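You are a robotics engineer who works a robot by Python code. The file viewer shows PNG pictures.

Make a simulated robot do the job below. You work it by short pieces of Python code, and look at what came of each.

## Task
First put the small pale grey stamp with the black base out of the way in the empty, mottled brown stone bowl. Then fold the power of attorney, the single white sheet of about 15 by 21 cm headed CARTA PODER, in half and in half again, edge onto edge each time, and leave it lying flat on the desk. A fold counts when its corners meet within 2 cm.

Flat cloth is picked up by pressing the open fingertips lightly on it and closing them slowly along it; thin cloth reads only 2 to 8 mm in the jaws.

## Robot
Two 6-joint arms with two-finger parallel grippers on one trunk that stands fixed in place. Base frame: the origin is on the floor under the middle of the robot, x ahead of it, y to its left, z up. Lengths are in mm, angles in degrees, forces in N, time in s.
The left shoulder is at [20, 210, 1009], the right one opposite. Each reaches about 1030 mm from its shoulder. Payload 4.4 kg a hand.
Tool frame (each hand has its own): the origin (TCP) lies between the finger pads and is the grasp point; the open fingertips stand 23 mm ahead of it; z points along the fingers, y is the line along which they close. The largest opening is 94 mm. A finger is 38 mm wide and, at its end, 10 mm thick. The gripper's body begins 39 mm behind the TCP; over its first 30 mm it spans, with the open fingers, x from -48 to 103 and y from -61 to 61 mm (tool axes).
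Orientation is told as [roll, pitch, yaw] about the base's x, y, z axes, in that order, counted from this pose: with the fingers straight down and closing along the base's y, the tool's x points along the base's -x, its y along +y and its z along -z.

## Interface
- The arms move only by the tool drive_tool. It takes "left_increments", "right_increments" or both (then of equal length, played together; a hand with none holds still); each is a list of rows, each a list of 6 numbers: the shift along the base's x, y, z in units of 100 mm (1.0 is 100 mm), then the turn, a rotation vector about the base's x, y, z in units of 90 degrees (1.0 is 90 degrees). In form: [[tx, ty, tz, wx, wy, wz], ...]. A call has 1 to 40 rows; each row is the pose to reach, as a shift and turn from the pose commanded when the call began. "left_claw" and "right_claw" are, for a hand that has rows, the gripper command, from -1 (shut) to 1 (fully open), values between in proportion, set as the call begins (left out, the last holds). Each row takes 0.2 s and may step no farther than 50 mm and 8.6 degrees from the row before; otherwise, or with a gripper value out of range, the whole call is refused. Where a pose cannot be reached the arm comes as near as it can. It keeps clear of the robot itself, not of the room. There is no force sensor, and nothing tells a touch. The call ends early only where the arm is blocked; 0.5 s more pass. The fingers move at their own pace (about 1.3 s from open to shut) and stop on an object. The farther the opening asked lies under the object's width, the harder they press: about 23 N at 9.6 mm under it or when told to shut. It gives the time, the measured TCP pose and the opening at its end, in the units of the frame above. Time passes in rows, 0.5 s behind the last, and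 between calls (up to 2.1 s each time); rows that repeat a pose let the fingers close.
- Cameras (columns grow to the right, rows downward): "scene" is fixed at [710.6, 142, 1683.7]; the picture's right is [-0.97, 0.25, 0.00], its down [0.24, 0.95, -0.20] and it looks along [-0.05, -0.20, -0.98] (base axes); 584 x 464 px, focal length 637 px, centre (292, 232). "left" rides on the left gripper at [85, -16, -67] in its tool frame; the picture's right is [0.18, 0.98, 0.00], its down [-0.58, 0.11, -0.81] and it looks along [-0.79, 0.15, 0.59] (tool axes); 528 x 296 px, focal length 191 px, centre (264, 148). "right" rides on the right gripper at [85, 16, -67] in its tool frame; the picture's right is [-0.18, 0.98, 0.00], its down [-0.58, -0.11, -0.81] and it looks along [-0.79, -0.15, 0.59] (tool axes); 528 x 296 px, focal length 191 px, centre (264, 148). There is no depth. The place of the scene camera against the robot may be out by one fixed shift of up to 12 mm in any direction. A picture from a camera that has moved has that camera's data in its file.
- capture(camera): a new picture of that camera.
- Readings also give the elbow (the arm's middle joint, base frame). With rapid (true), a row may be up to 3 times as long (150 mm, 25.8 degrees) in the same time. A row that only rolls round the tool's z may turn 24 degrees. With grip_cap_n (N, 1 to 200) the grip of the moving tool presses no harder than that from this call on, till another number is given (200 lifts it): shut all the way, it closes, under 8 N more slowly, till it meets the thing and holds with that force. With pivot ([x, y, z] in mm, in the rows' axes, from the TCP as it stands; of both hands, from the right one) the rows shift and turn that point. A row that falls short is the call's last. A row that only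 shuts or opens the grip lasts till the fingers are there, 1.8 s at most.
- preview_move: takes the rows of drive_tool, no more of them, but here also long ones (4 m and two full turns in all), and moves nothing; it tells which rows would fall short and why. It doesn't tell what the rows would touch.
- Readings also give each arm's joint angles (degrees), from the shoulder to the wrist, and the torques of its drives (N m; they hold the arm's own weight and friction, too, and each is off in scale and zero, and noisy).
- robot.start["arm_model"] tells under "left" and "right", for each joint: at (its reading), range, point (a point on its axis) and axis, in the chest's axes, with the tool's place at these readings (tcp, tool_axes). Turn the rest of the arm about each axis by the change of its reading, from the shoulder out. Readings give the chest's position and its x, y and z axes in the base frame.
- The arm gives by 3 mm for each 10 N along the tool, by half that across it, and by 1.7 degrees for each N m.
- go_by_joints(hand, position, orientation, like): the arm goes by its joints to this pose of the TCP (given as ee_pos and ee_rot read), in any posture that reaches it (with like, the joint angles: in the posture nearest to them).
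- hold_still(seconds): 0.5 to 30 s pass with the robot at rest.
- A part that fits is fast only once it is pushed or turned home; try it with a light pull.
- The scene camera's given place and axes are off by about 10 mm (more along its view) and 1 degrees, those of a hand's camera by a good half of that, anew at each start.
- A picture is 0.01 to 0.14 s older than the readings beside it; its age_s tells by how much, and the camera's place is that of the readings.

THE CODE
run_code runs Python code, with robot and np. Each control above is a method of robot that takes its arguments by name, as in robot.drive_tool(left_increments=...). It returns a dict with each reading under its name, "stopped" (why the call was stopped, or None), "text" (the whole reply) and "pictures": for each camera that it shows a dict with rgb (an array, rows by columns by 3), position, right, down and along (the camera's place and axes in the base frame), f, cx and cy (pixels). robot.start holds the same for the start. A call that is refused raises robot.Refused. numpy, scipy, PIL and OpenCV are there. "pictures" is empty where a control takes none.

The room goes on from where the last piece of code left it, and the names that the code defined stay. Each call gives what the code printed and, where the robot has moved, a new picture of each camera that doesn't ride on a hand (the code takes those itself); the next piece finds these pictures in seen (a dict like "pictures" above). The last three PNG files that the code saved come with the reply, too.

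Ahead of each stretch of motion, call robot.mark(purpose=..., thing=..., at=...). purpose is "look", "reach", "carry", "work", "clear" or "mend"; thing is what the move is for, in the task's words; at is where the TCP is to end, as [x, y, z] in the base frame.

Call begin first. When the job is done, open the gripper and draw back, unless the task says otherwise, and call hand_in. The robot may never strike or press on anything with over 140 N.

Request:
begin()

```text
The code runs in /workdir/runs/start0.
time_s: 0.0
left_ee_pos: [607.4, 300.7, 996.0]
left_ee_rot: [0.0, 0.0, -0.1]
left_grip_width: 94.1
left_joint angles: [-3.4, 29.4, 0.0, 104.1, -26.2, 50.8, 20.8]
left_joint torques: [-9.54, -26.7, -1.01, -7.08, -0.76, -0.3, -0.05]
left_elbow: [285.1, 328.7, 1378.8]
right_ee_pos: [676.7, -349.6, 981.1]
right_ee_rot: [0.0, 0.0, -0.1]
right_grip_width: 93.8
right_joint angles: [1.5, 37.4, 0.0, 88.2, -24.3, 56.4, 12.5]
right_joint torques: [-10.01, -23.61, -1.97, -14.23, -1.15, 0.11, -0.05]
right_elbow: [335.4, -334.6, 1332.5]
chest position: [1.3, 0.1, 1009.2]
chest axes: [[1.0, 0.0, 0.0], [0.0, 1.0, 0.0], [0.0, 0.0, 1.0]]
at 0 s; pictures: scene
```

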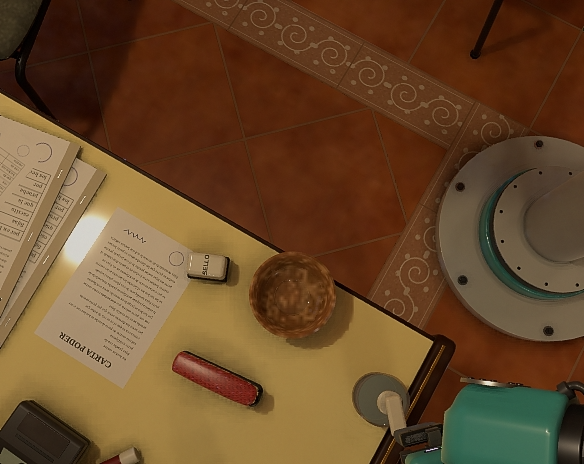

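```python
import numpy as np, json
from PIL import Image
print(robot.start.keys())
for k,v in robot.start.items():
    if k not in('pictures','text'): print(k,v)
P={}
for c in ['scene','left','right']:
    r=robot.capture(camera=c)
    p=r['pictures'][c]; P[c]=p
    print(c,{k:v for k,v in p.items() if k!='rgb'})
    im=Image.fromarray(p['rgb']); im.resize((im.width*2,im.height*2),Image.LANCZOS).save(f'{c}0.png')
```

```text
dict_keys(['stopped', 'text', 'time_s', 'left_ee_pos', 'left_ee_rot', 'left_grip_width', 'left_joint angles', 'left_joint torques', 'left_elbow', 'right_ee_pos', 'right_ee_rot', 'right_grip_width', 'right_joint angles', 'right_joint torques', 'right_elbow', 'chest position', 'chest axes', 'pictures', 'arm_model'])
stopped None
time_s 0.0
left_ee_pos [607.4, 300.7, 996.0]
left_ee_rot [0.0, 0.0, -0.1]
left_grip_width 94.1
left_joint angles [-3.4, 29.4, 0.0, 104.1, -26.2, 50.8, 20.8]
left_joint torques [-9.54, -26.7, -1.01, -7.08, -0.76, -0.3, -0.05]
left_elbow [285.1, 328.7, 1378.8]
right_ee_pos [676.7, -349.6, 981.1]
right_ee_rot [0.0, 0.0, -0.1]
right_grip_width 93.8
right_joint angles [1.5, 37.4, 0.0, 88.2, -24.3, 56.4, 12.5]
right_joint torques [-10.01, -23.61, -1.97, -14.23, -1.15, 0.11, -0.05]
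right_elbow [335.4, -334.6, 1332.5]
chest position [1.3, 0.1, 1009.2]
chest axes [[1.0, 0.0, 0.0], [0.0, 1.0, 0.0], [0.0, 0.0, 1.0]]
arm_model {'left': {'at': [-3.36, 29.39, 0.0, 104.06, -26.19, 50.84, 20.83], 'range': [[-129.0, 129.0], [-84.0, 118.0], [0.0, 0.0], [2.0, 147.0], [-164.0, 164.0], [-115.0, 115.0], [-172.0, 172.0]], 'point': [[20.0, 148.4, -167.7], [20.0, 209.6, 0.0], [88.7, 247.7, 116.2], [284.8, 327.8, 369.1], [398.8, 303.8, 322.8], [606.5, 300.3, 163.7], [606.5, 300.3, 93.7]], 'axis': [[0.0, 0.3429, 0.9394], [0.0587, 0.9378, -0.3423], [0.0, 0.0, 0.0], [0.0587, 0.9378, -0.3423], [-0.7246, 0.2759, 0.6315], [0.3557, 0.9346, -0.0001], [0.0001, 0.0001, 1.0]], 'slides': [False, False, False, False, False, False, False], 'tcp': [606.5, 300.3, -13.3], 'tool_axes': [[-1.0, 0.0001, 0.0001], [0.0001, 1.0, -0.0001], [-0.0001, -0.0001, -1.0]]}, 'right': {'at': [1.45, 37.37, 0.0, 88.16, -24.29, 56.44, 12.46], 'range': [[-129.0, 129.0], [-84.0, 118.0], [0.0, 0.0], [2.0, 147.0], [-164.0, 164.0], [-115.0, 115.0], [-172.0, 172.0]], 'point': [[20.0, -148.4, -167.7], [20.0, -209.6, 0.0], [105.1, -249.9, 104.0], [336.3, -336.1, 322.9], [456.6, -326.7, 288.6], [676.7, -350.4, 149.3], [676.7, -350.4, 79.3]], 'axis': [[0.0, 0.3429, -0.9394], [0.0254, 0.9391, 0.3428], [0.0, 0.0, 0.0], [0.0254, 0.9391, 0.3428], [0.8136, 0.1799, -0.5529], [-0.2158, 0.9764, 0.0001], [-0.0001, 0.0001, -1.0]], 'slides': [False, False, False, False, False, False, False], 'tcp': [676.7, -350.4, -27.7], 'tool_axes': [[-1.0, 0.0, 0.0001], [0.0, 1.0, 0.0001], [-0.0001, 0.0001, -1.0]]}}
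scene {'position': array([ 710.6,  142. , 1683.7]), 'right': array([-0.9693,  0.2459,  0.    ]), 'down': array([ 0.2407,  0.9488, -0.2045]), 'along': array([-0.0503, -0.1982, -0.9789]), 'f': 637.4, 'cx': 292.0, 'cy': 232.0, 'age_s': 0.072}
left {'position': array([ 522.3,  283.9, 1061.8]), 'right': array([-1.842e-01,  9.829e-01,  5.000e-04]), 'down': array([0.582 , 0.1086, 0.8059]), 'along': array([ 0.792 ,  0.1488, -0.5921]), 'f': 191.1, 'cx': 264.0, 'cy': 148.0, 'age_s': 0.033}
right {'position': array([ 591.4, -333.8, 1046.9]), 'right': array([1.848e-01, 9.828e-01, 7.000e-04]), 'down': array([ 0.5816, -0.1098,  0.806 ]), 'along': array([ 0.7923, -0.1485, -0.5919]), 'f': 191.1, 'cx': 264.0, 'cy': 148.0, 'age_s': 0.044}
at 0 s; pictures: scene0.png, left0.png, right0.png
```

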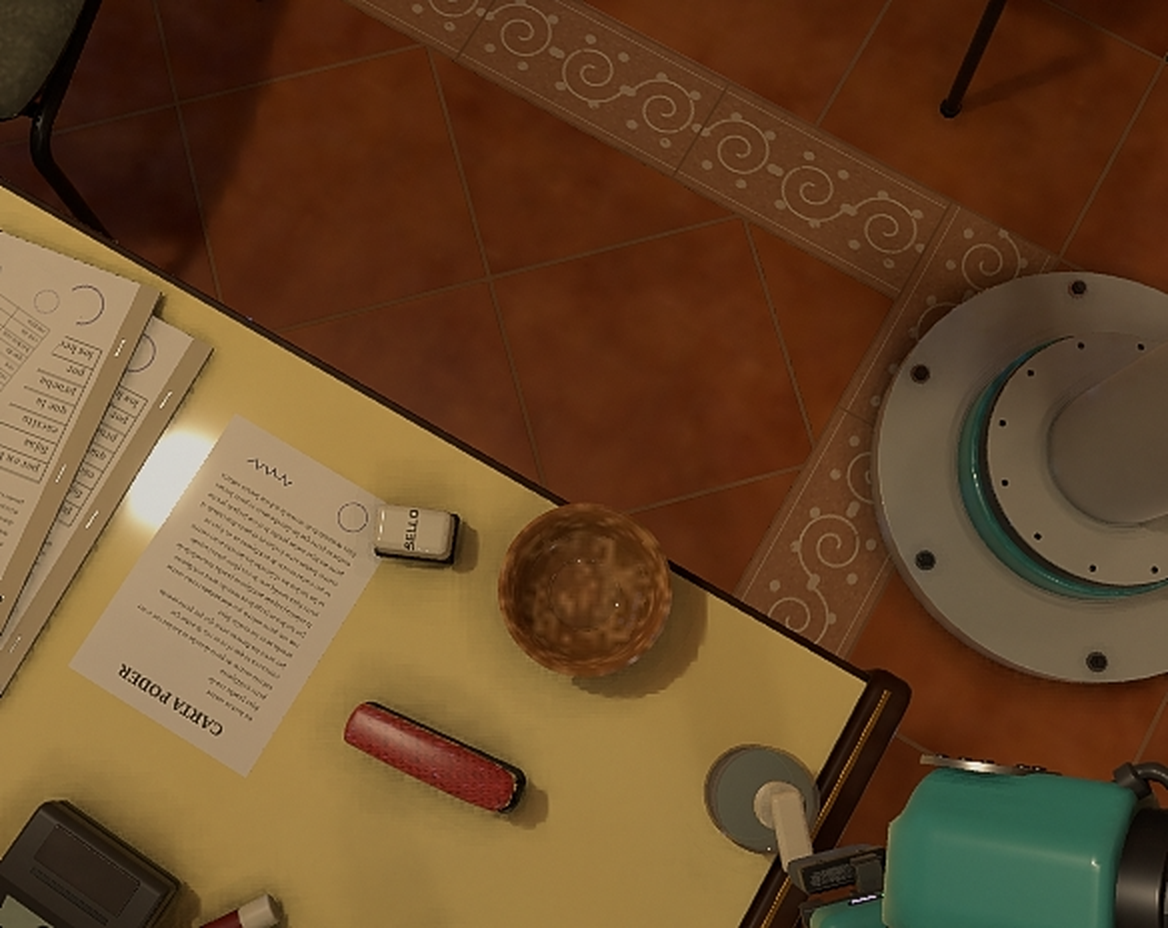

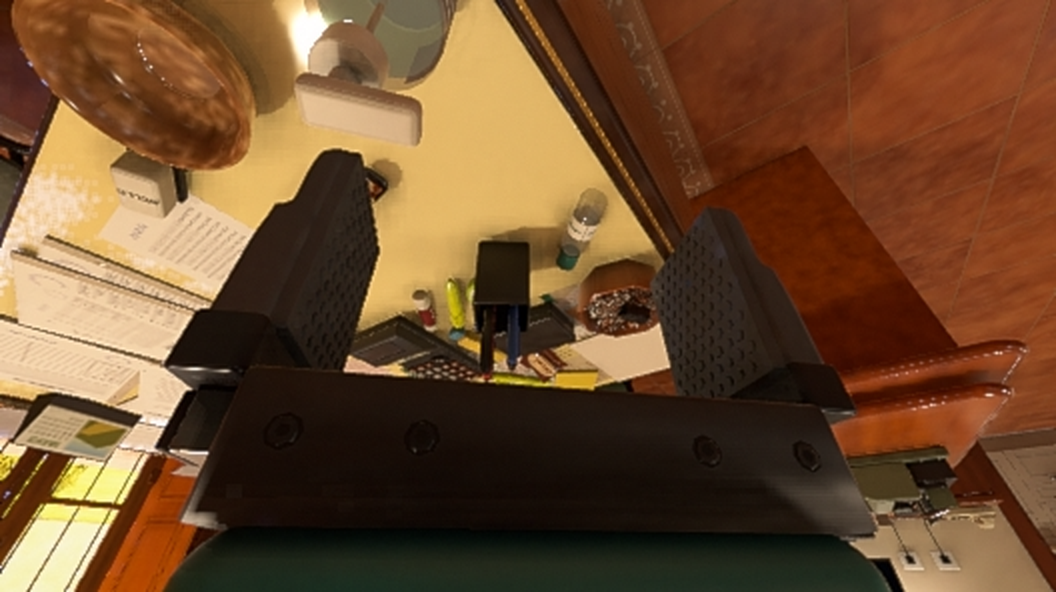

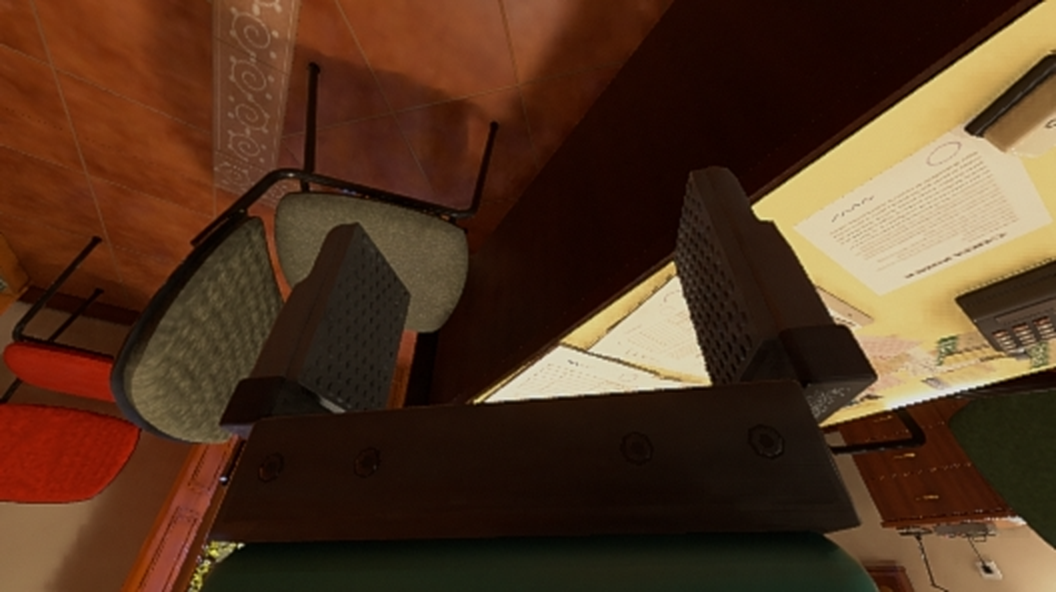

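```python
from PIL import ImageDraw
def crop(p,box,s,name,grid=None,gain=1.0):
    rgb=p['rgb'] if isinstance(p,dict) else p
    im=Image.fromarray(np.clip(rgb.astype(float)*gain,0,255).astype(np.uint8)).crop(box)
    im=im.resize((im.width*s,im.height*s),Image.BICUBIC)
    if grid:
        d=ImageDraw.Draw(im)
        for x in range((box[0]//grid+1)*grid,box[2],grid):
            X=(x-box[0])*s; d.line([(X,0),(X,8)],fill=(0,255,255)); d.text((X+2,8),str(x),fill=(0,255,255))
        for y in range((box[1]//grid+1)*grid,box[3],grid):
            Y=(y-box[1])*s; d.line([(0,Y),(8,Y)],fill=(0,255,255)); d.text((10,Y-4),str(y),fill=(0,255,255))
    im.save(name)
def ray(p,u,v):
    d=p['along']+p['right']*(u-p['cx'])/p['f']+p['down']*(v-p['cy'])/p['f']
    return np.array(p['position'],float),d/np.linalg.norm(d)
def onz(p,u,v,z):
    o,d=ray(p,u,v); return o+d*(z-o[2])/d[2]
def proj(p,X):
    q=np.array(X,float)-p['position']
    return np.array([p['cx']+p['f']*(q@p['right'])/(q@p['along']),p['cy']+p['f']*(q@p['down'])/(q@p['along'])])
def tri(obs):
    A=np.zeros((3,3));b=np.zeros(3)
    for p,u,v in obs:
        o,d=ray(p,u,v);M=np.eye(3)-np.outer(d,d);A+=M;b+=M@o
    X=np.linalg.solve(A,b)
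    return X,[np.linalg.norm(np.cross(X-ray(p,u,v)[0],ray(p,u,v)[1])) for p,u,v in obs]
np.set_printoptions(precision=1,suppress=True)
crop(P['scene'],(20,190,350,420),4,'a.png',20,1.4)
crop(P['right'],(380,10,528,170),7,'b.png',10)
crop(P['left'],(0,0,220,170),5,'c.png',10)
```

```text
at 0 s; pictures: a.png, b.png, c.png
```

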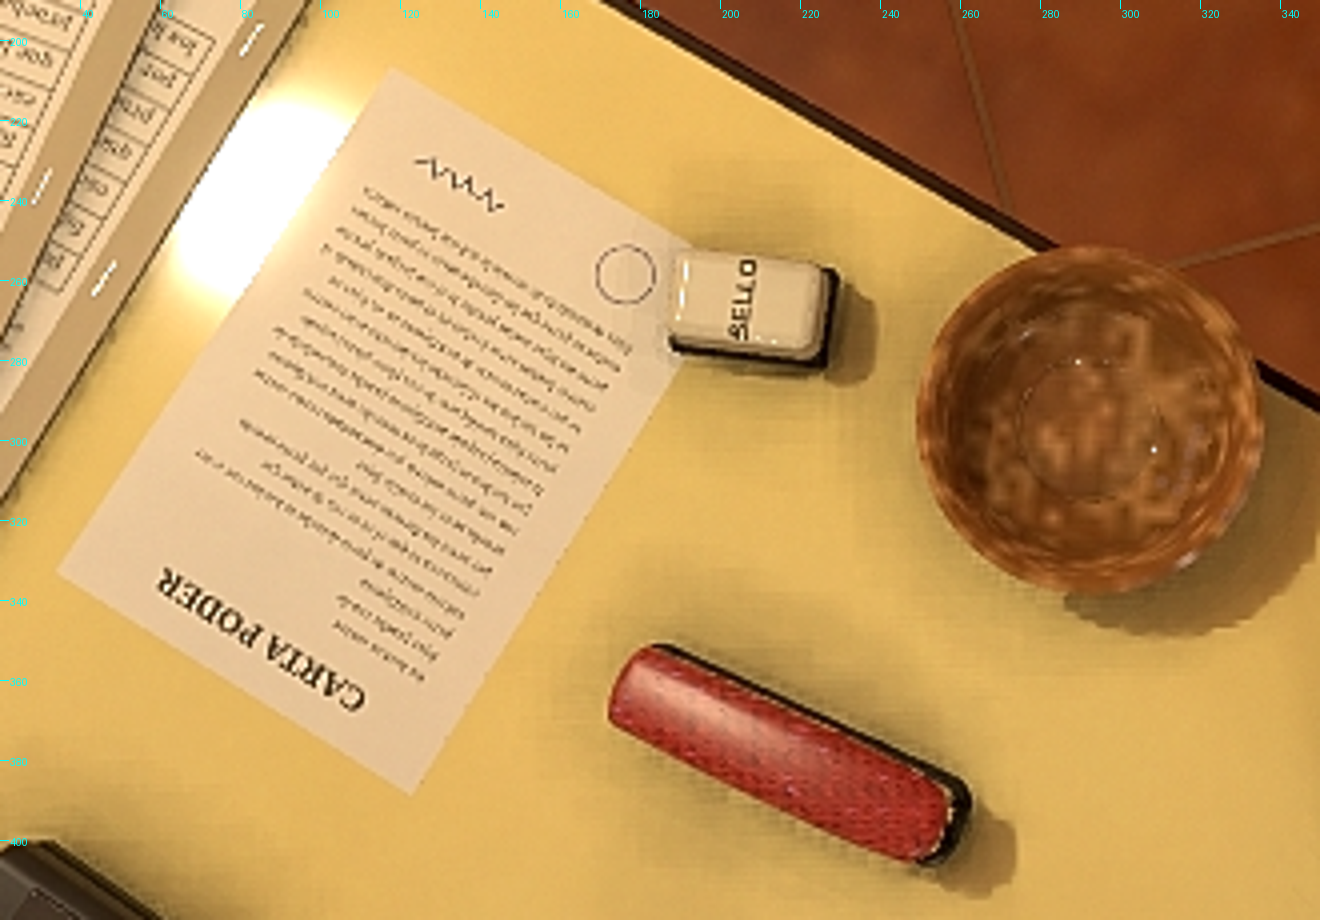

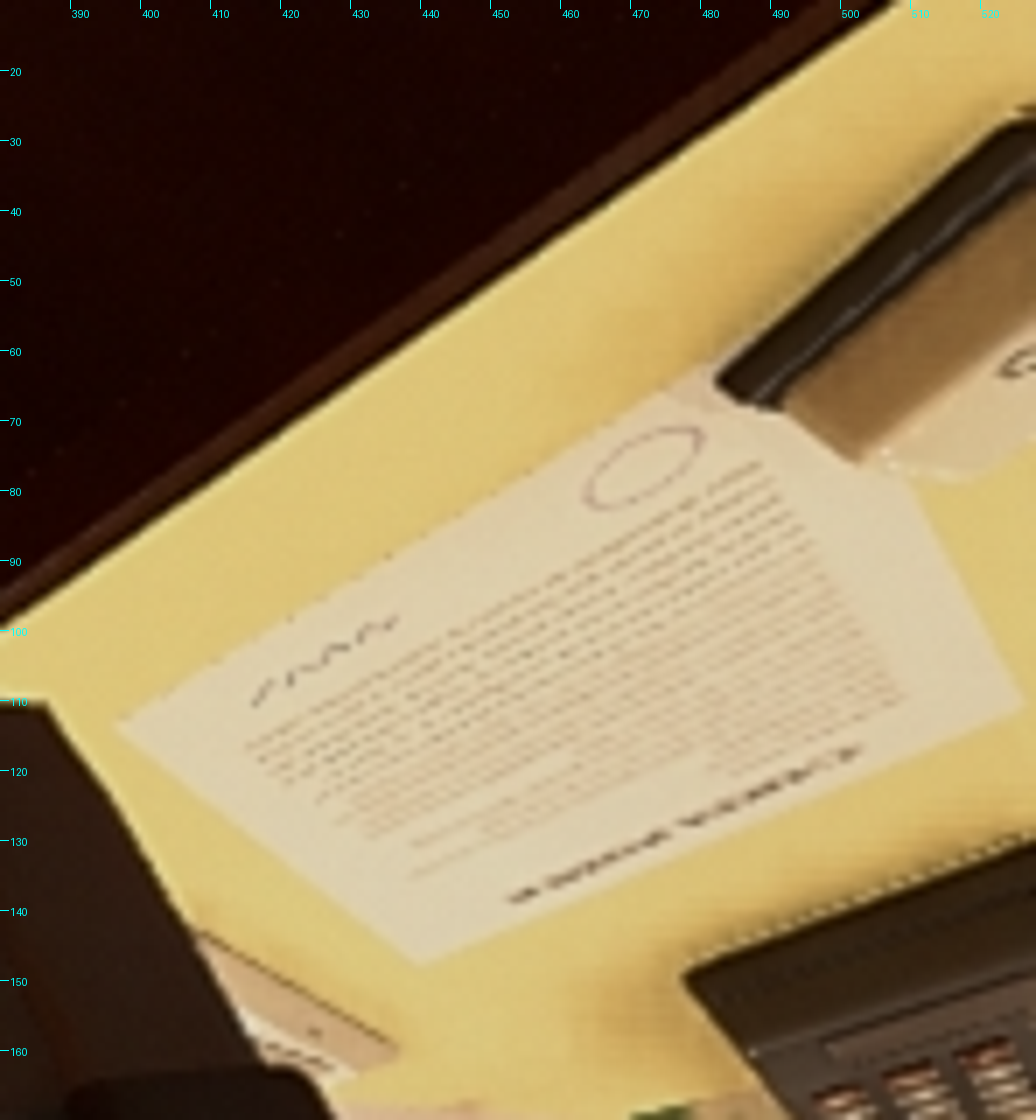

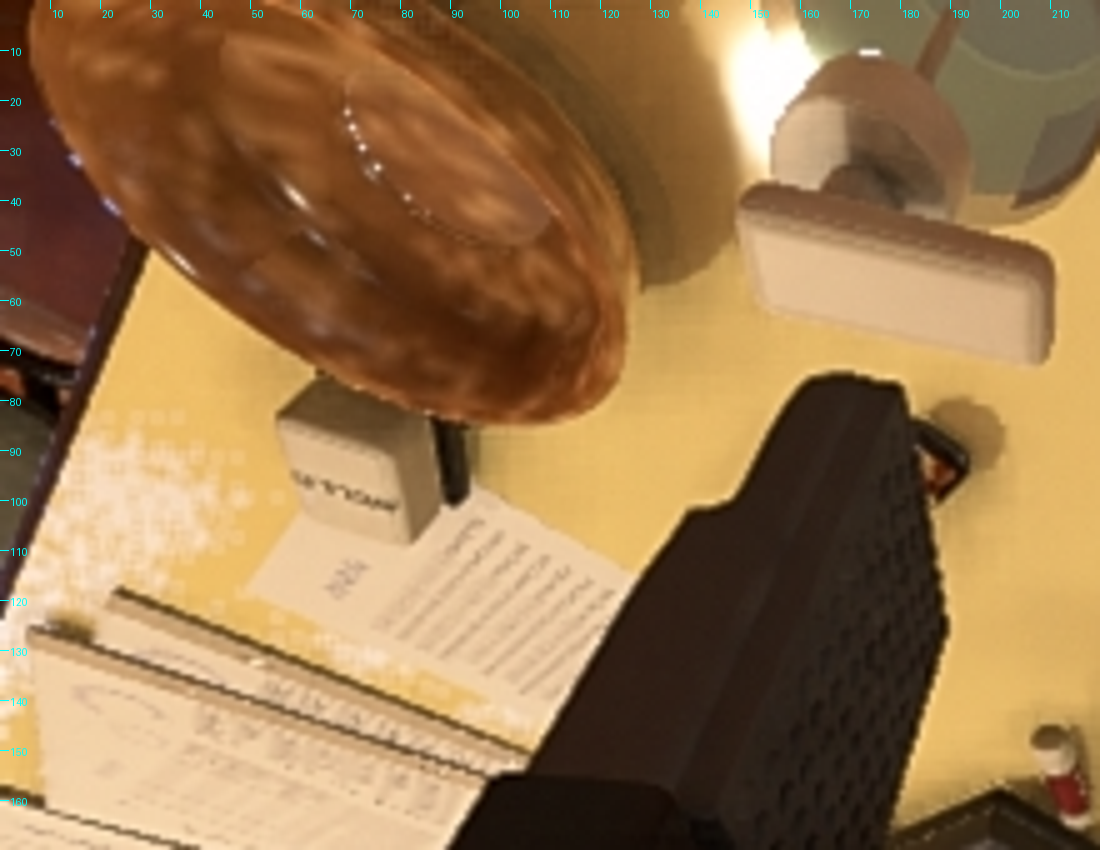

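```python
S=P['scene'];R=P['right'];L=P['left']
sc=lambda x,y:(20+x/4,190+y/4)
rc=lambda x,y:(380+x/7,10+y/7)
lc=lambda x,y:(x/5,y/5)
A=[(S,*sc(391,66)),(R,*rc(115,727)),(L,*lc(243,593))]
B=[(S,*sc(57,571)),(R,*rc(421,967))]
C=[(S,*sc(412,796)),(R,*rc(1024,708))]
O=[(S,*sc(625,274)),(R,*rc(643,468))]
for n,o in zip('ABCO',[A,B,C,O]): print(n,*tri(o))
print(tri(A[:2]),tri(A[1:]),tri([A[0],A[2]]))
for z in [740,760,780,800,820,840]:
    a,b,c=[onz(*o[0],z) for o in (A,B,C)]
    a2,b2,c2=[onz(*o[1],z) for o in (A,B,C)]
    print(z,a,b,c,np.linalg.norm(a-b).round(1),np.linalg.norm(b-c).round(1),'|',a2,b2,c2,np.linalg.norm(a2-b2).round(1),np.linalg.norm(b2-c2).round(1))
print('sello',tri([(S,*sc(742,298)),(L,*lc(345,490))]))
```

```text
A [ 902.5 -131.3  767. ] [np.float64(12.660081777844251), np.float64(6.96109030903482), np.float64(8.377706702422564)]
B [1045.6   14.4  774.4] [np.float64(7.696981682988241), np.float64(7.6969816829880715)]
C [942.4 118.  770.5] [np.float64(4.656466707545246), np.float64(4.656466707544951)]
O [831.7 -42.8 776.1] [np.float64(4.154918618669659), np.float64(4.154918618669818)]
(array([ 896. , -135.5,  779.5]), [np.float64(7.083024353212476), np.float64(7.083024353212391)]) (array([ 902.6, -122.7,  764.4]), [np.float64(1.6263867315917138), np.float64(1.6263867315913167)]) (array([ 912.3, -144.3,  751.4]), [np.float64(6.905190423411154), np.float64(6.905190423411091)])
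740 [ 909.9 -152.9  740. ] [1065.     4.2  740. ] [954.5 114.8 740. ] 220.7 156.3 | [ 932.1 -103.4  740. ] [1091.8   59.7  740. ] [975.3 168.5 740. ] 228.2 159.4
760 [ 905.7 -146.7  760. ] [1057.4    7.1  760. ] [949.3 115.3 760. ] 216.0 153.0 | [ 909.9 -118.4  760. ] [1059.2   34.   760. ] [950.3 135.8 760. ] 213.4 149.0
780 [ 901.5 -140.4  780. ] [1049.9   10.   780. ] [944.1 115.9 780. ] 211.4 149.7 | [ 887.7 -133.4  780. ] [1026.6    8.4  780. ] [925.3 103.  780. ] 198.5 138.6
800 [ 897.3 -134.2  800. ] [1042.4   13.   800. ] [939.  116.5 800. ] 206.7 146.4 | [ 865.5 -148.4  800. ] [994.  -17.2 800. ] [900.3  70.3 800. ] 183.6 128.2
820 [ 893.  -127.9  820. ] [1034.9   15.9  820. ] [933.8 117.1 820. ] 202.0 143.1 | [ 843.3 -163.4  820. ] [961.4 -42.9 820. ] [875.3  37.6 820. ] 168.7 117.8
840 [ 888.8 -121.7  840. ] [1027.4   18.8  840. ] [928.6 117.7 840. ] 197.3 139.7 | [ 821.1 -178.5  840. ] [928.8 -68.5 840. ] [850.2   4.8 840. ] 153.9 107.4
sello (array([799. , -19.4, 789.7]), [np.float64(5.66552385792329), np.float64(5.665523857923472)])
at 0 s; pictures: none, as the robot has not moved
```

```python
import cv2
def ortho(p,z,x0,x1,y0,y1,s=2,name=None,gain=1.0,grid=50):
    # picture: up = +x, left = +y
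    xs=np.arange(x1,x0,-1/s); ys=np.arange(y1,y0,-1/s)
    X,Y=np.meshgrid(xs,ys,indexing='ij')
    q=np.stack([X,Y,np.full_like(X,z)],-1)-p['position']
    w=q@p['along']; w=np.where(w>1,w,1e-3)
    u=p['cx']+p['f']*(q@p['right'])/w-0.5; v=p['cy']+p['f']*(q@p['down'])/w-0.5
    o=cv2.remap(p['rgb'],u.astype(np.float32),v.astype(np.float32),cv2.INTER_CUBIC)
    im=Image.fromarray(np.clip(o*gain,0,255).astype(np.uint8)); d=ImageDraw.Draw(im,'RGBA')
    for x in range(int(np.ceil(x0/grid)*grid),x1,grid):
        d.line([(0,(x1-x)*s),(im.width,(x1-x)*s)],fill=(0,255,255,70)); d.text((2,(x1-x)*s),str(x),fill=(0,255,255))
    for y in range(int(np.ceil(y0/grid)*grid),y1,grid):
        d.line([((y1-y)*s,0),((y1-y)*s,im.height)],fill=(0,255,255,70)); d.text(((y1-y)*s+2,2),str(y),fill=(0,255,255))
    if name: im.save(name)
    return im
ortho(S,778,450,1150,-350,400,1.6,'a.png',1.4)
ortho(L,765,450,1150,-350,400,1.6,'b.png')
ortho(R,765,650,1150,-350,250,1.6,'c.png')
```

```text
at 0 s; pictures: a.png, b.png, c.png
```

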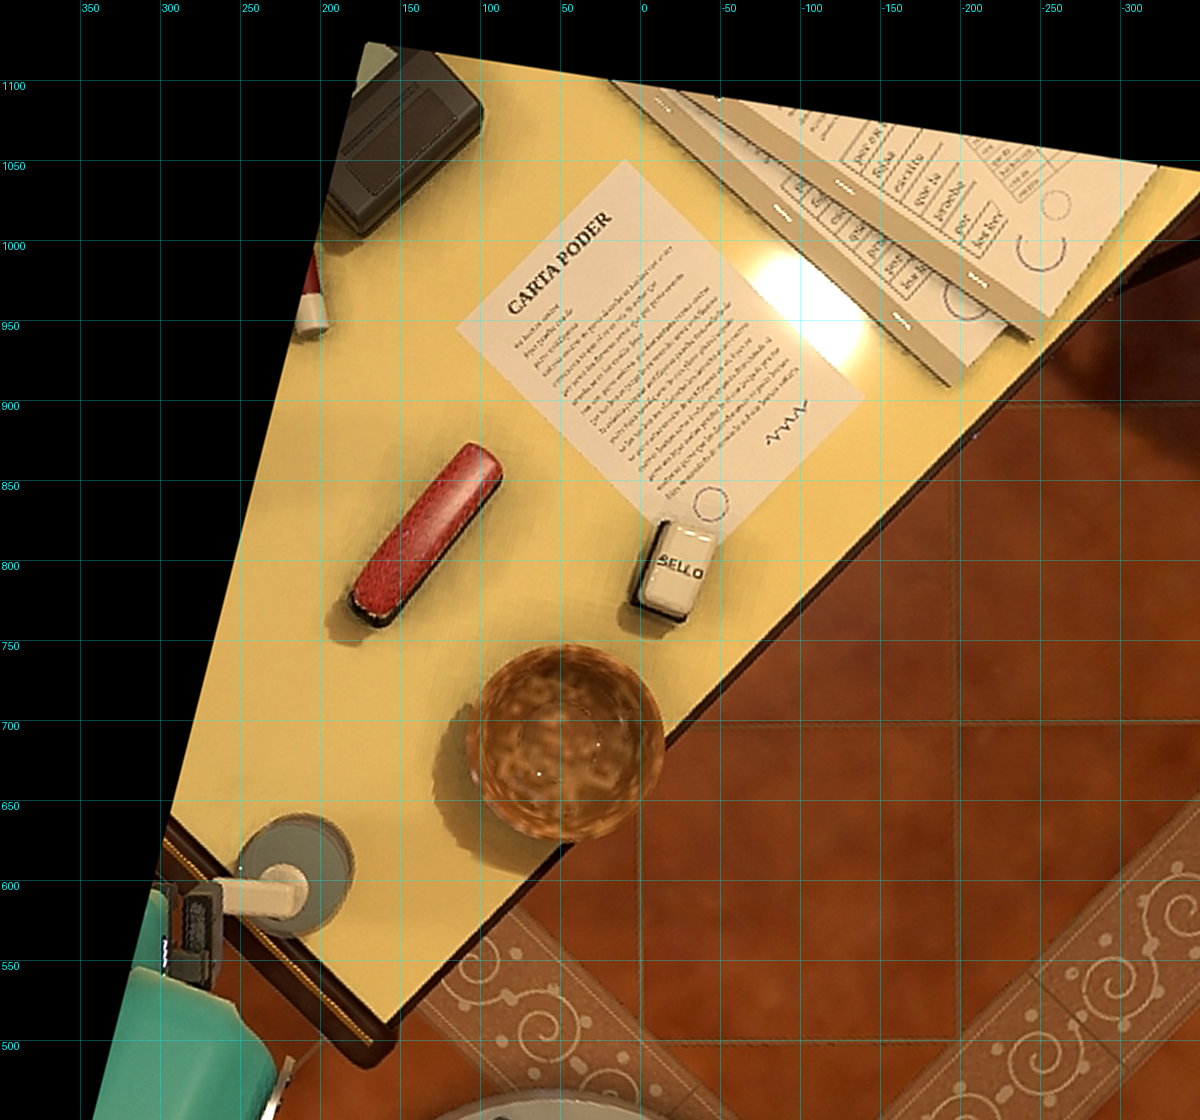

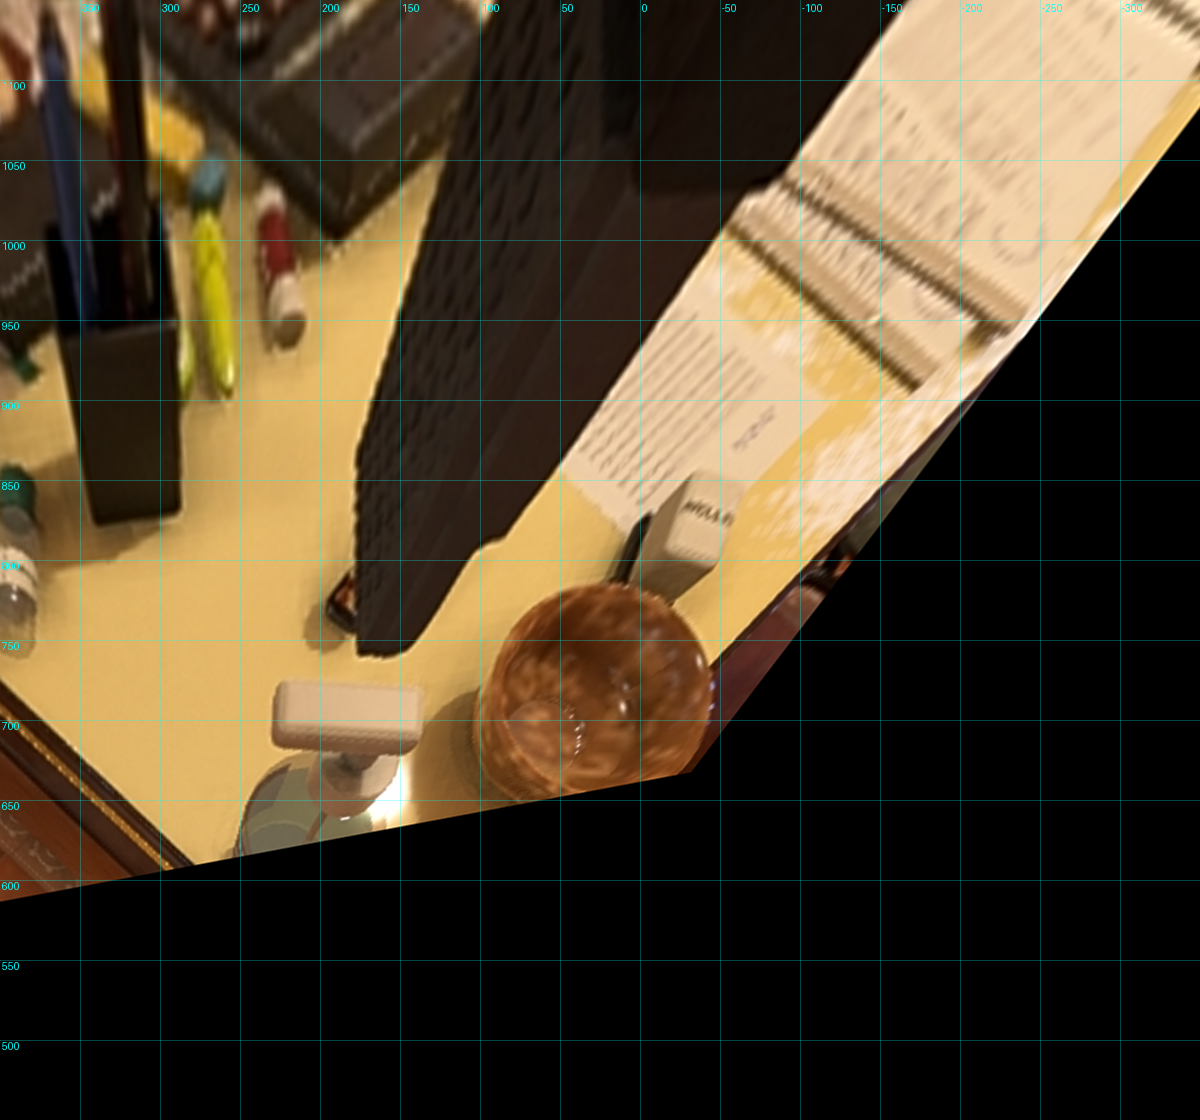

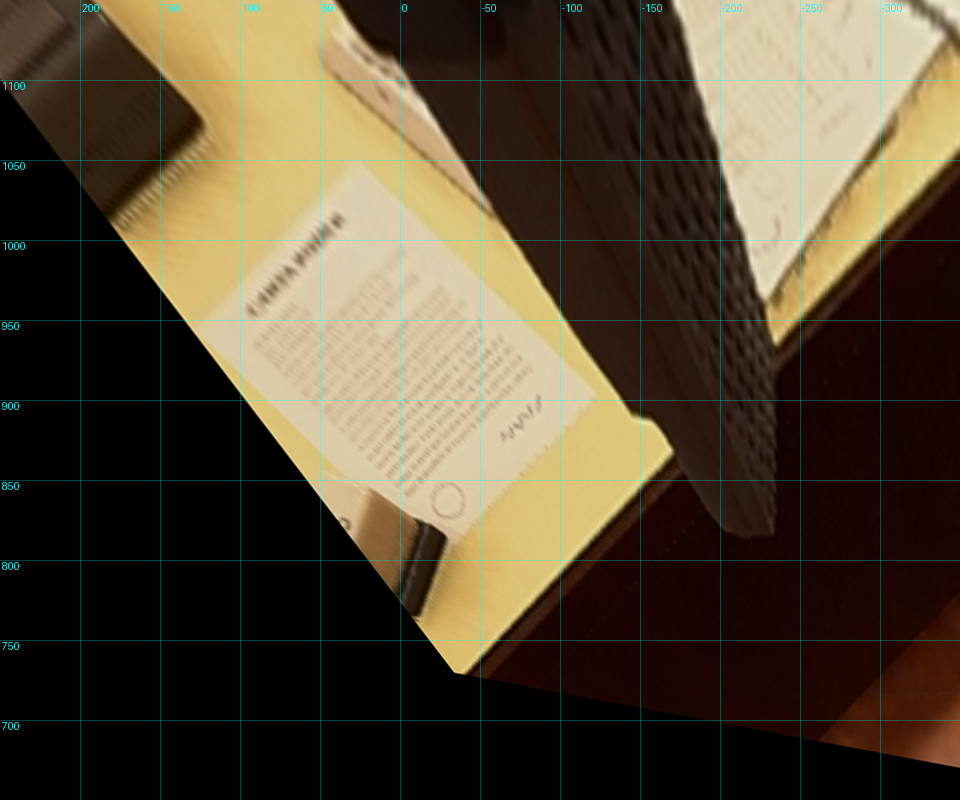

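```python
from scipy.spatial.transform import Rotation as Ro, Slerp
from scipy.optimize import least_squares
from scipy.interpolate import PchipInterpolator, CubicSpline
RREF=np.diag([-1.,1,-1])
def rpy2R(r): return Ro.from_euler('xyz',r,degrees=True).as_matrix()@RREF
def R2rpy(Rm): return Ro.from_matrix(Rm@RREF).as_euler('xyz',degrees=True)
def rot(ax,deg): ax=np.array(ax,float); return Ro.from_rotvec(ax/np.linalg.norm(ax)*np.radians(deg)).as_matrix()
cmd={h:[np.array(robot.start[h+'_ee_pos']),rpy2R(robot.start[h+'_ee_rot'])] for h in('left','right')}
last=robot.start
AM=robot.start['arm_model']; CH=np.array([0.5,0,1009.2])
def fk(h,q,allp=False):
    m=AM[h]; Rm=np.eye(3); t=np.zeros(3); pts=[]
    for i in range(7):
        p=np.array(m['point'][i]); pts.append(Rm@p+t+CH)
        a=np.array(m['axis'][i])
        if np.linalg.norm(a)<0.5: continue
        Ri=rot(a,q[i]-m['at'][i]); t=t+Rm@(p-Ri@p); Rm=Rm@Ri
    out=(Rm@np.array(m['tcp'])+t+CH, Rm@np.array(m['tool_axes']).T)
    return out+(pts,) if allp else out
def ik(h,pos,Rm,q0):
    idx=[0,1,3,4,5,6]; rg=np.array(AM[h]['range'])[idx]
    def f(x):
        q=np.zeros(7);q[idx]=x;p,Rq=fk(h,q)
        return np.r_[p-pos,200*Ro.from_matrix(Rq@Rm.T).as_rotvec()]
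    s=least_squares(f,np.clip(np.array(q0,float)[idx],rg[:,0]+.01,rg[:,1]-.01),bounds=(rg[:,0],rg[:,1]))
    q=np.zeros(7);q[idx]=s.x
    return q,np.linalg.norm(s.fun)
def path(h,wps,step=40,astep=7.5,n=None,smooth=True,start=None):
    """rows of absolute poses through waypoints (pos,R), eased at both ends"""
    W=[tuple(start or cmd[h])]+list(wps)
    d=[max(np.linalg.norm(np.array(b[0])-a[0])/step,np.degrees(Ro.from_matrix(b[1]@a[1].T).magnitude())/astep,1e-3) for a,b in zip(W[:-1],W[1:])]
    s=np.r_[0,np.cumsum(d)]
    pp=np.array([w[0] for w in W],float)
    fp=PchipInterpolator(s,pp) if smooth else (lambda x:np.array([np.interp(x,s,pp[:,k]) for k in range(3)]))
    fr=Slerp(s,Ro.from_matrix([w[1] for w in W]))
    N=n or int(np.ceil(s[-1]))+2
    while True:
        v=np.ones(N); 
        if N>=5: v[0]=v[-1]=0.35; v[1]=v[-2]=0.8
        elif N>=3: v[0]=v[-1]=0.6
        x=np.clip(np.cumsum(v)/v.sum()*s[-1],0,s[-1])
        out=[(np.array(fp(t)),fr(t).as_matrix()) for t in x]
        prev=[W[0]]+out[:-1]
        if all(np.linalg.norm(a[0]-b[0])<49 and np.degrees(Ro.from_matrix(a[1]@b[1].T).magnitude())<8.5 for a,b in zip(out,prev)): return out
        N+=1
def rows(h,ps):
    p0,R0=cmd[h]
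    return [list(map(float,np.r_[(p-p0)/100,Ro.from_matrix(Rm@R0.T).as_rotvec()/(np.pi/2)])) for p,Rm in ps]
LOG=[]
def status(r):
    for h in('left','right'):
        e=np.array(r[h+'_ee_pos'])-cmd[h][0]
        print(h,r[h+'_ee_pos'],r[h+'_ee_rot'],'err',e,'aerr %.1f'%np.degrees(Ro.from_matrix(rpy2R(r[h+'_ee_rot'])@cmd[h][1].T).magnitude()),'w',r[h+'_grip_width'],'\n   q',r[h+'_joint angles'],'tau',r[h+'_joint torques'])
    print('t',r['time_s'],'stopped',r['stopped'])
def drive(left=None,right=None,lc=None,rc=None,quiet=False,**kw):
    global last
    a={}
    if left is not None and right is not None:
        n=max(len(left),len(right)); left=left+[left[-1]]*(n-len(left)); right=right+[right[-1]]*(n-len(right))
    if left is not None: a['left_increments']=rows('left',left)
    if right is not None: a['right_increments']=rows('right',right)
    if lc is not None: a['left_claw']=float(lc)
    if rc is not None: a['right_claw']=float(rc)
    r=robot.drive_tool(**a,**kw); last=r; LOG.append(r)
    if left is not None: cmd['left']=[np.array(left[-1][0],float),left[-1][1]]
    if right is not None: cmd['right']=[np.array(right[-1][0],float),right[-1][1]]
    if r['stopped']: print('STOPPED',r['text'])
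    if not quiet: status(r)
    return r
def prev(left=None,right=None):
    a={}
    if left is not None: a['left_increments']=rows('left',left)
    if right is not None: a['right_increments']=rows('right',right)
    return robot.preview_move(**a)
def claw(mm): return mm/47.0-1
PICS=[]
def cap(c):
    r=robot.capture(camera=c); p=dict(r['pictures'][c]); p['cam']=c
    if c!='scene': p['tcp']=np.array(r[c+'_ee_pos']); p['R']=rpy2R(r[c+'_ee_rot']); p['gw']=r[c+'_grip_width']
    PICS.append(p); p['id']=len(PICS)-1
    return p
for c in('scene','left','right'): P[c]=cap(c)
# desk frame: u along the desk edge, w inward
ang=np.radians(-43.5); EU=np.array([np.cos(ang),np.sin(ang),0]); EW=np.array([-np.sin(ang),np.cos(ang),0]); EZ=np.array([0,0,1.])
E0=np.array([800.,-107,765])
def D(u,w,h=0): return E0+u*EU+w*EW+h*EZ
def toD(p): q=np.array(p)-E0; return np.array([q@EU,q@EW,q[2]])
def axes(z,x):
    z=np.array(z,float);z/=np.linalg.norm(z);x=np.array(x,float);x=x-z*(x@z);x/=np.linalg.norm(x);return np.c_[x,np.cross(z,x),z]
ql=robot.start['left_joint angles'];qr=robot.start['right_joint angles']
print('stamp',ik('left',np.array([795,-5,800.]),rpy2R([0,0,-20]),ql))
for tilt in(0,10,20):
    Rm=rot(EU,tilt)@rpy2R([0,0,46.5]); print('press',tilt,Rm[:,2],ik('left',D(-25,75,0)-23*Rm[:,2],Rm,ql))
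for th in range(0,181,30):
    Rm=rot(EW,-th)@axes(EW,-EU)
    pos=D(-5+85*np.cos(np.radians(th)),-25,80*np.sin(np.radians(th)))
    qr,e=ik('right',pos,Rm,qr); print(th,Rm[:,0],qr,round(e,1))
print(prev(left=[(np.array([795,-5,800.]),rpy2R([0,0,-20]))])['text'])
crop(S,(340,340,584,464),5,'a.png',20,1.5)
```

```text
Traceback (most recent call last):
  File "code5", line 83, in <module>
    for c in('scene','left','right'): P[c]=cap(c)
                                           ~~~^^^
  File "code5", line 80, in cap
    if c!='scene': p['tcp']=np.array(r[c+'_ee_pos']); p['R']=rpy2R(r[c+'_ee_rot']); p['gw']=r[c+'_grip_width']
                                     ~^^^^^^^^^^^^^
KeyError: 'left_ee_pos'
at 0 s; pictures: none, as the robot has not moved
```

```python
print(robot.capture(camera='left').keys())
def cap(c):
    r=robot.capture(camera=c); p=dict(r['pictures'][c]); p['cam']=c
    if c!='scene': p['tcp']=np.array(last[c+'_ee_pos']); p['R']=rpy2R(last[c+'_ee_rot']); p['gw']=last[c+'_grip_width']
    PICS.append(p); p['id']=len(PICS)-1
    return p
PICS.clear()
for c in('scene','left','right'): P[c]=cap(c)
ang=np.radians(-43.5); EU=np.array([np.cos(ang),np.sin(ang),0]); EW=np.array([-np.sin(ang),np.cos(ang),0]); EZ=np.array([0,0,1.])
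E0=np.array([800.,-107,765])
def D(u,w,h=0): return E0+u*EU+w*EW+h*EZ
def toD(p): q=np.array(p)-E0; return np.array([q@EU,q@EW,q[2]])
def axes(z,x):
    z=np.array(z,float);z/=np.linalg.norm(z);x=np.array(x,float);x=x-z*(x@z);x/=np.linalg.norm(x);return np.c_[x,np.cross(z,x),z]
np.set_printoptions(precision=2,suppress=True,linewidth=160)
ql=robot.start['left_joint angles'];qr=robot.start['right_joint angles']
print('stamp',ik('left',np.array([795,-5,800.]),rpy2R([0,0,-20]),ql))
for tilt in(0,10,20):
    Rm=rot(EU,tilt)@rpy2R([0,0,46.5]); print('press',tilt,Rm[:,2],ik('left',D(-25,75,0)-23*Rm[:,2],Rm,ql))
for th in range(0,181,30):
    Rm=rot(EW,-th)@axes(EW,-EU)
    pos=D(-5+85*np.cos(np.radians(th)),-25,80*np.sin(np.radians(th)))
    qr,e=ik('right',pos,Rm,qr); print(th,Rm[:,0],qr,round(e,1))
print(prev(left=[(np.array([795,-5,800.]),rpy2R([0,0,-20]))])['text'])
crop(S,(340,340,584,464),5,'a.png',20,1.5)
```

```text
dict_keys(['stopped', 'text', 'taken', 'pictures'])
stamp (array([-18.53,  75.82,   0.  ,  52.82, -22.07,  59.9 ,  11.14]), np.float64(1.4491333336808455e-13))
press 0 [ 0.  0. -1.] (array([-19.37,  93.46,   0.  ,  14.97, -19.3 ,  78.78,  70.81]), np.float64(1.7067411292532035))
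press 10 [ 0.12  0.13 -0.98] (array([-20.95,  84.87,   0.  ,  38.37, -31.46,  63.87,  82.14]), np.float64(5.426811288602253e-13))
press 20 [ 0.24  0.25 -0.94] (array([-22.09,  82.09,   0.  ,  49.51, -45.62,  57.54,  94.59]), np.float64(1.672552108962049e-13))
0 [-0.73  0.69  0.  ] [ 15.13  76.03   0.    55.83  99.45  58.1  -54.78] 0.0
30 [-0.63  0.6  -0.5 ] [ 13.82  71.11   0.    61.87 101.14  57.35 -86.28] 0.0
60 [-0.36  0.34 -0.87] [  12.18   66.58    0.     70.22  104.86   57.08 -121.02] 0.0
90 [-0.  0. -1.] [  10.56   63.9     0.     78.59  109.77   57.77 -157.84] 0.0
120 [ 0.36 -0.34 -0.87] [   8.41   63.66    0.     77.13   98.75   55.59 -172.  ] 47.4
150 [ 0.63 -0.6  -0.5 ] [   3.78   63.88    0.     71.98   77.49   46.24 -172.  ] 117.3
180 [ 0.73 -0.69 -0.  ] [  -4.98   62.7     0.     75.95   51.99   20.81 -172.  ] 170.2
every row is in reach
at 0 s; pictures: scene, a.png
```

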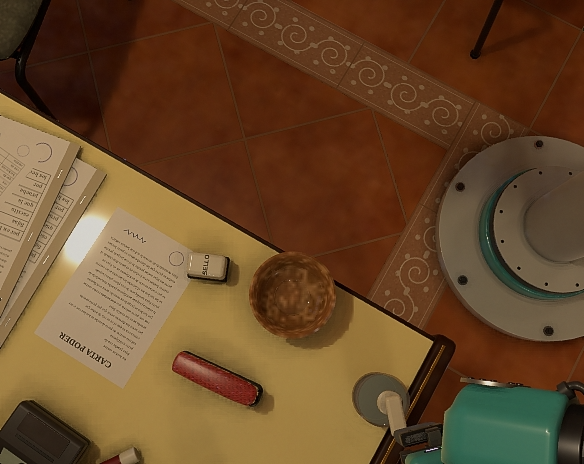

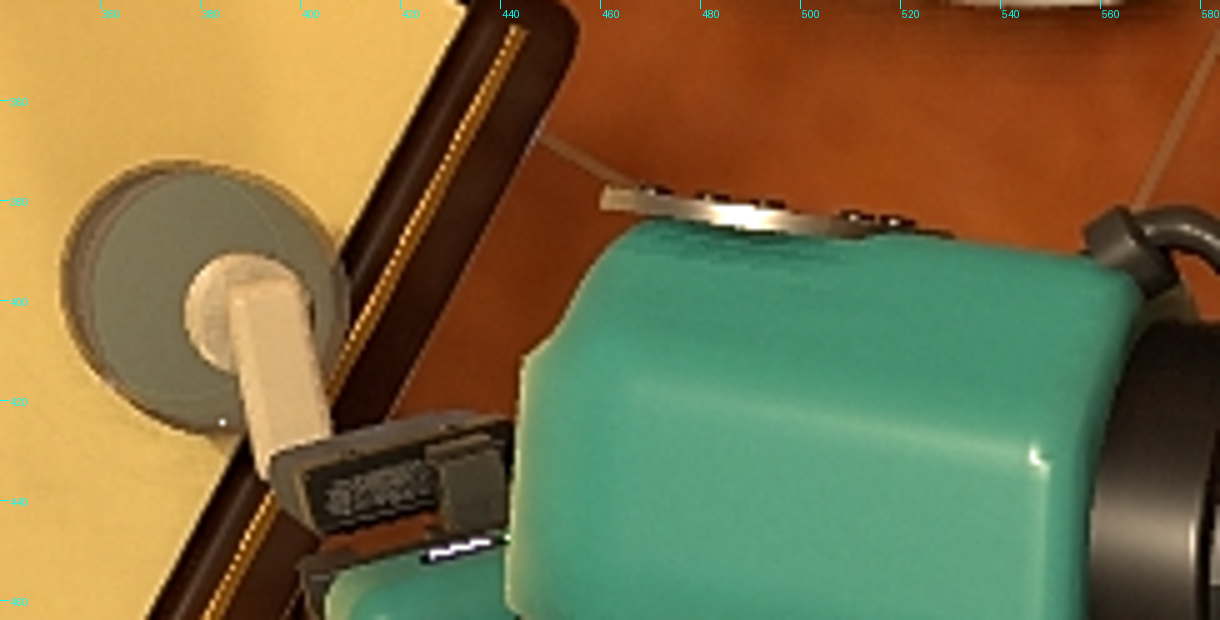

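```python
S,L,R=P['scene'],P['left'],P['right']
CAL={c:np.zeros(6) for c in('scene','left','right')}
def cal(p,c=None):
    c=CAL[p['cam']] if c is None else c
    Rc=np.c_[p['right'],p['down'],p['along']]; U,_,Vt=np.linalg.svd(Rc); Rc=U@Vt
    R2=Rc@Ro.from_rotvec(np.radians(c[3:])).as_matrix()
    q=dict(p); q['position']=np.array(p['position'])+Rc@c[:3]; q['right'],q['down'],q['along']=R2.T
    return q
# name: (on desk?, [(pic,u,v)])
OBS={'A':(1,[(S,*sc(391,66)),(R,*rc(115,727)),(L,*lc(243,593))]) } if False else {}
sc_=lambda x,y:(20+x/4,190+y/4); rc_=lambda x,y:(380+x/7,10+y/7); lc_=lambda x,y:(x/5,y/5)
OBS['A']=(1,[(S,*sc_(391,66)),(R,*rc_(115,727)),(L,*lc_(243,593))])
OBS['B']=(1,[(S,*sc_(57,571)),(R,*rc_(421,967))])
OBS['C']=(1,[(S,*sc_(412,796)),(R,*rc_(1024,708))])
OBS['O']=(1,[(S,*sc_(625,274)),(R,*rc_(643,468))])
OBS['sig']=(1,[(S,*sc_(459,184)),(R,*rc_(325,660)),(L,*lc_(348,578))])
OBS['file']=(0,[(S,107,174.5),(L,*lc_(115,590))])
OBS['sello']=(0,[(S,*sc_(742,298)),(L,*lc_(345,490))])
def bundle(extra=None,verbose=True):
    names=list(OBS); X0=[tri([(cal(p),u,v) for p,u,v in OBS[n][1]])[0] if len(OBS[n][1])>1 else onz(cal(OBS[n][1][0][0]),*OBS[n][1][0][1:],765) for n in names]
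    cams=['scene','left','right']
    def f(x):
        C={c:x[6*i:6*i+6] for i,c in enumerate(cams)}; zd=x[18]; X={n:x[19+3*i:22+3*i] for i,n in enumerate(names)}
        r=[C['scene']/np.array([9,9,11,.6,.6,.6]),C['left']/np.array([3.5,3.5,3.5,.4,.4,.4]),C['right']/np.array([3.5,3.5,3.5,.4,.4,.4])]
        cc={}
        for n in names:
            for p,u,v in OBS[n][1]:
                if p['id'] not in cc: cc[p['id']]=cal(p,C[p['cam']])
                r.append((proj(cc[p['id']],X[n])-[u,v])/(0.4 if p['cam']=='scene' else 0.7))
            if OBS[n][0]: r.append([(X[n][2]-zd)/0.5])
        r.append([(np.linalg.norm(X['A']-X['B'])-210)/2,(np.linalg.norm(X['C']-X['B'])-148)/2,((X['A']-X['B'])@(X['C']-X['B']))/210/0.5])
        if extra: r.append(extra(X,zd))
        return np.concatenate(r)
    s=least_squares(f,np.r_[np.concatenate([CAL[c] for c in cams]),765,np.ravel(X0)],loss='soft_l1',f_scale=2)
    for i,c in enumerate(cams): CAL[c]=s.x[6*i:6*i+6]
    X={n:s.x[19+3*i:22+3*i] for i,n in enumerate(names)}
    if verbose:
        cov=np.linalg.inv(s.jac.T@s.jac)
        print('cost',s.cost,'zd',s.x[18],'+-',np.sqrt(cov[18,18]),CAL)
        for n in names: print(n,X[n],toD(X[n]),[np.round(proj(cal(p),X[n])-[u,v],1).tolist() for p,u,v in OBS[n][1]])
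    return X,s.x[18]
X,zd=bundle()
print('pump',tri([(cal(S),394,412),(cal(L),180,56)]))
ortho(cal(S),zd,600,950,-150,220,3,'a.png',1.4)
```

```text
cost 4.529357284152111 zd 763.8359846626432 +- 4.383262705475021 {'scene': array([ 0.25,  6.18, 18.67, -0.78,  0.04, -0.45]), 'left': array([ 0.49,  1.56,  0.82, -0.13, -0.01, -0.02]), 'right': array([-1.63, -0.07, -1.56,  0.17,  0.09,  0.08])}
A [ 903.37 -122.05  764.01] [85.34 60.23 -0.99] [[0.1, 0.1], [-0.3, -0.1], [0.1, -0.4]]
B [1050.6    27.98  763.88] [ 88.86 270.41  -1.12] [[-0.1, 0.1], [-0.5, -0.1]]
C [944.81 132.02 763.74] [-59.49 273.06  -1.26] [[-0.0, -0.2], [0.4, 0.0]]
O [836.75 -27.58 763.8 ] [-28.01  82.91  -1.2 ] [[-0.0, -0.0], [0.1, 0.1]]
sig [887.86 -73.69 763.76] [40.8  84.64 -1.24] [[0.1, 0.0], [-0.0, 0.0], [-0.1, 0.4]]
file [ 909.08 -172.31  766.75] [124.08  27.72   1.75] [[-0.0, 0.0], [-0.1, -0.1]]
sello [794.36  -2.82 801.36] [-75.8   71.68  36.36] [[0.0, -0.1], [0.2, 0.1]]
pump (array([612.37, 233.5 , 915.87]), [np.float64(1.0556733254291233), np.float64(1.055673325429176)])
at 0 s; pictures: a.png
```

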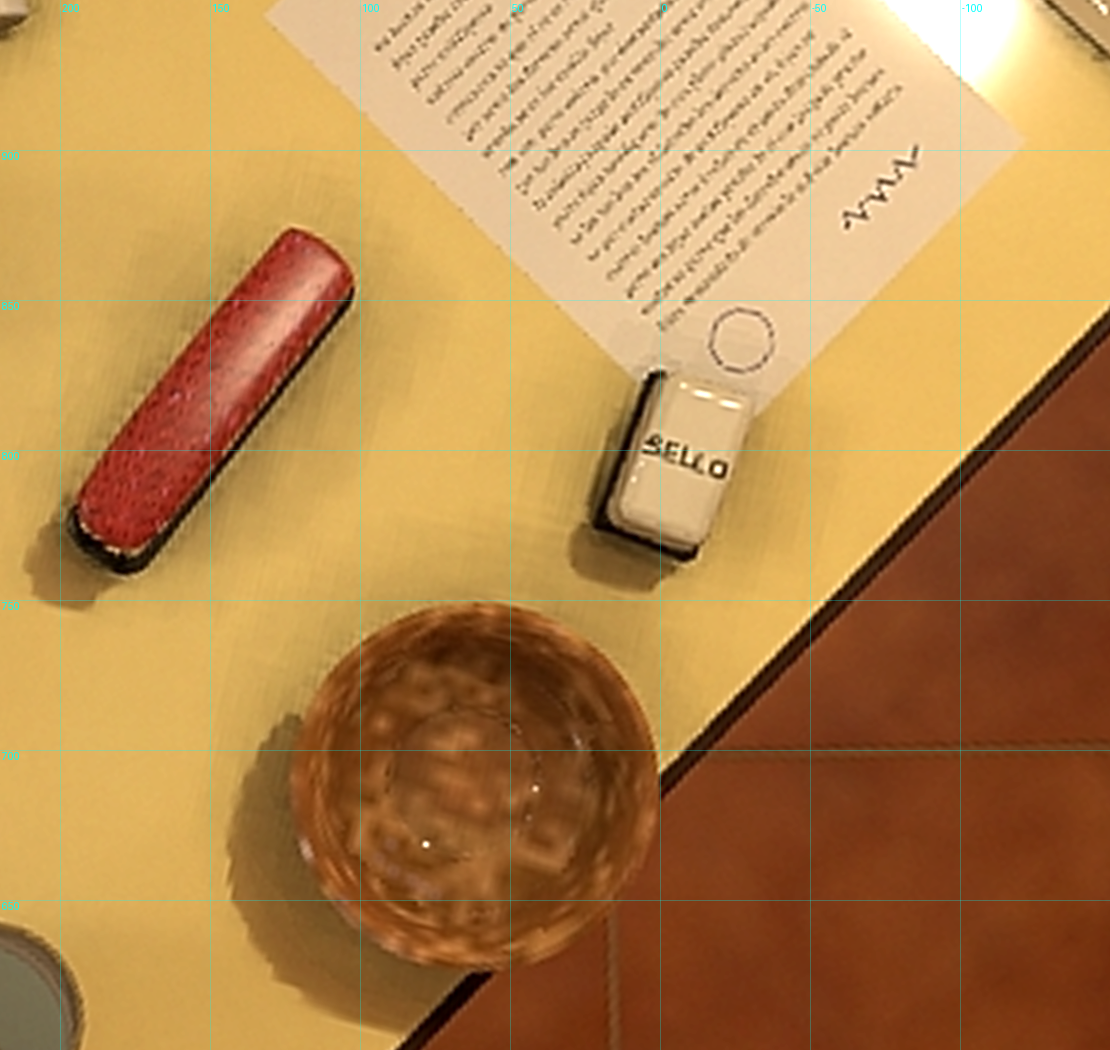

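```python
def segd(p,a,b):
    t=np.clip((p-a)@(b-a)/((b-a)@(b-a)),0,1); return np.linalg.norm(p-a-t*(b-a))
Rs=rpy2R([0,0,-20.5])
for pos in([794,-2,800],[690,65,808]):
    q,e=ik('left',np.array(pos,float),Rs,ql); pts=fk('left',q,True)[2]
    print(pos,q,'elbow',pts[3],'wrist',pts[5],'to pump',segd(np.array([612,233,920.]),pts[4],pts[5]))
robot.mark(purpose='reach',thing='the pale grey stamp',at=[794,-2,800])
ps=path('left',[(np.array([722,125,975.]),rpy2R([0,0,-11])),(np.array([794,-2,870.]),Rs)])
print(len(ps))
drive(left=ps,lc=claw(62))
L1=cap('left'); crop(L1,(0,0,528,296),2,'a.png',20); crop(L1,(170,0,370,150),6,'b.png',10)
```

```text
[794, -2, 800] [-18.36  75.43   0.    53.6  -22.2   59.49  10.66] elbow [ 459.83   99.38 1132.34] wrist [793.98  -2.01 977.  ] to pump 248.0879134367285
[690, 65, 808] [-15.92  59.02   0.    89.91 -30.26  40.88  20.2 ] elbow [ 426.34  171.29 1241.9 ] wrist [689.98  64.99 985.  ] to pump 192.52151854016822
12
left [793.6, -3.8, 869.0] [0.0, -0.2, -20.2] err [-0.4 -1.8 -1. ] aerr 0.4 w 62.0 
   q [-20.1, 70.7, 0.0, 53.6, -20.9, 64.3, 10.5] tau [-13.44, -40.52, -0.92, -8.78, -1.01, -0.24, -0.06]
right [676.7, -349.6, 981.1] [0.0, 0.0, -0.1] err [0. 0. 0.] aerr 0.0 w 93.8 
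   q [1.5, 37.4, 0.0, 88.2, -24.3, 56.4, 12.5] tau [-10.26, -22.89, -1.42, -14.65, -1.13, 0.12, -0.17]
t 2.9 stopped None
at 3 s; pictures: scene, a.png, b.png
```

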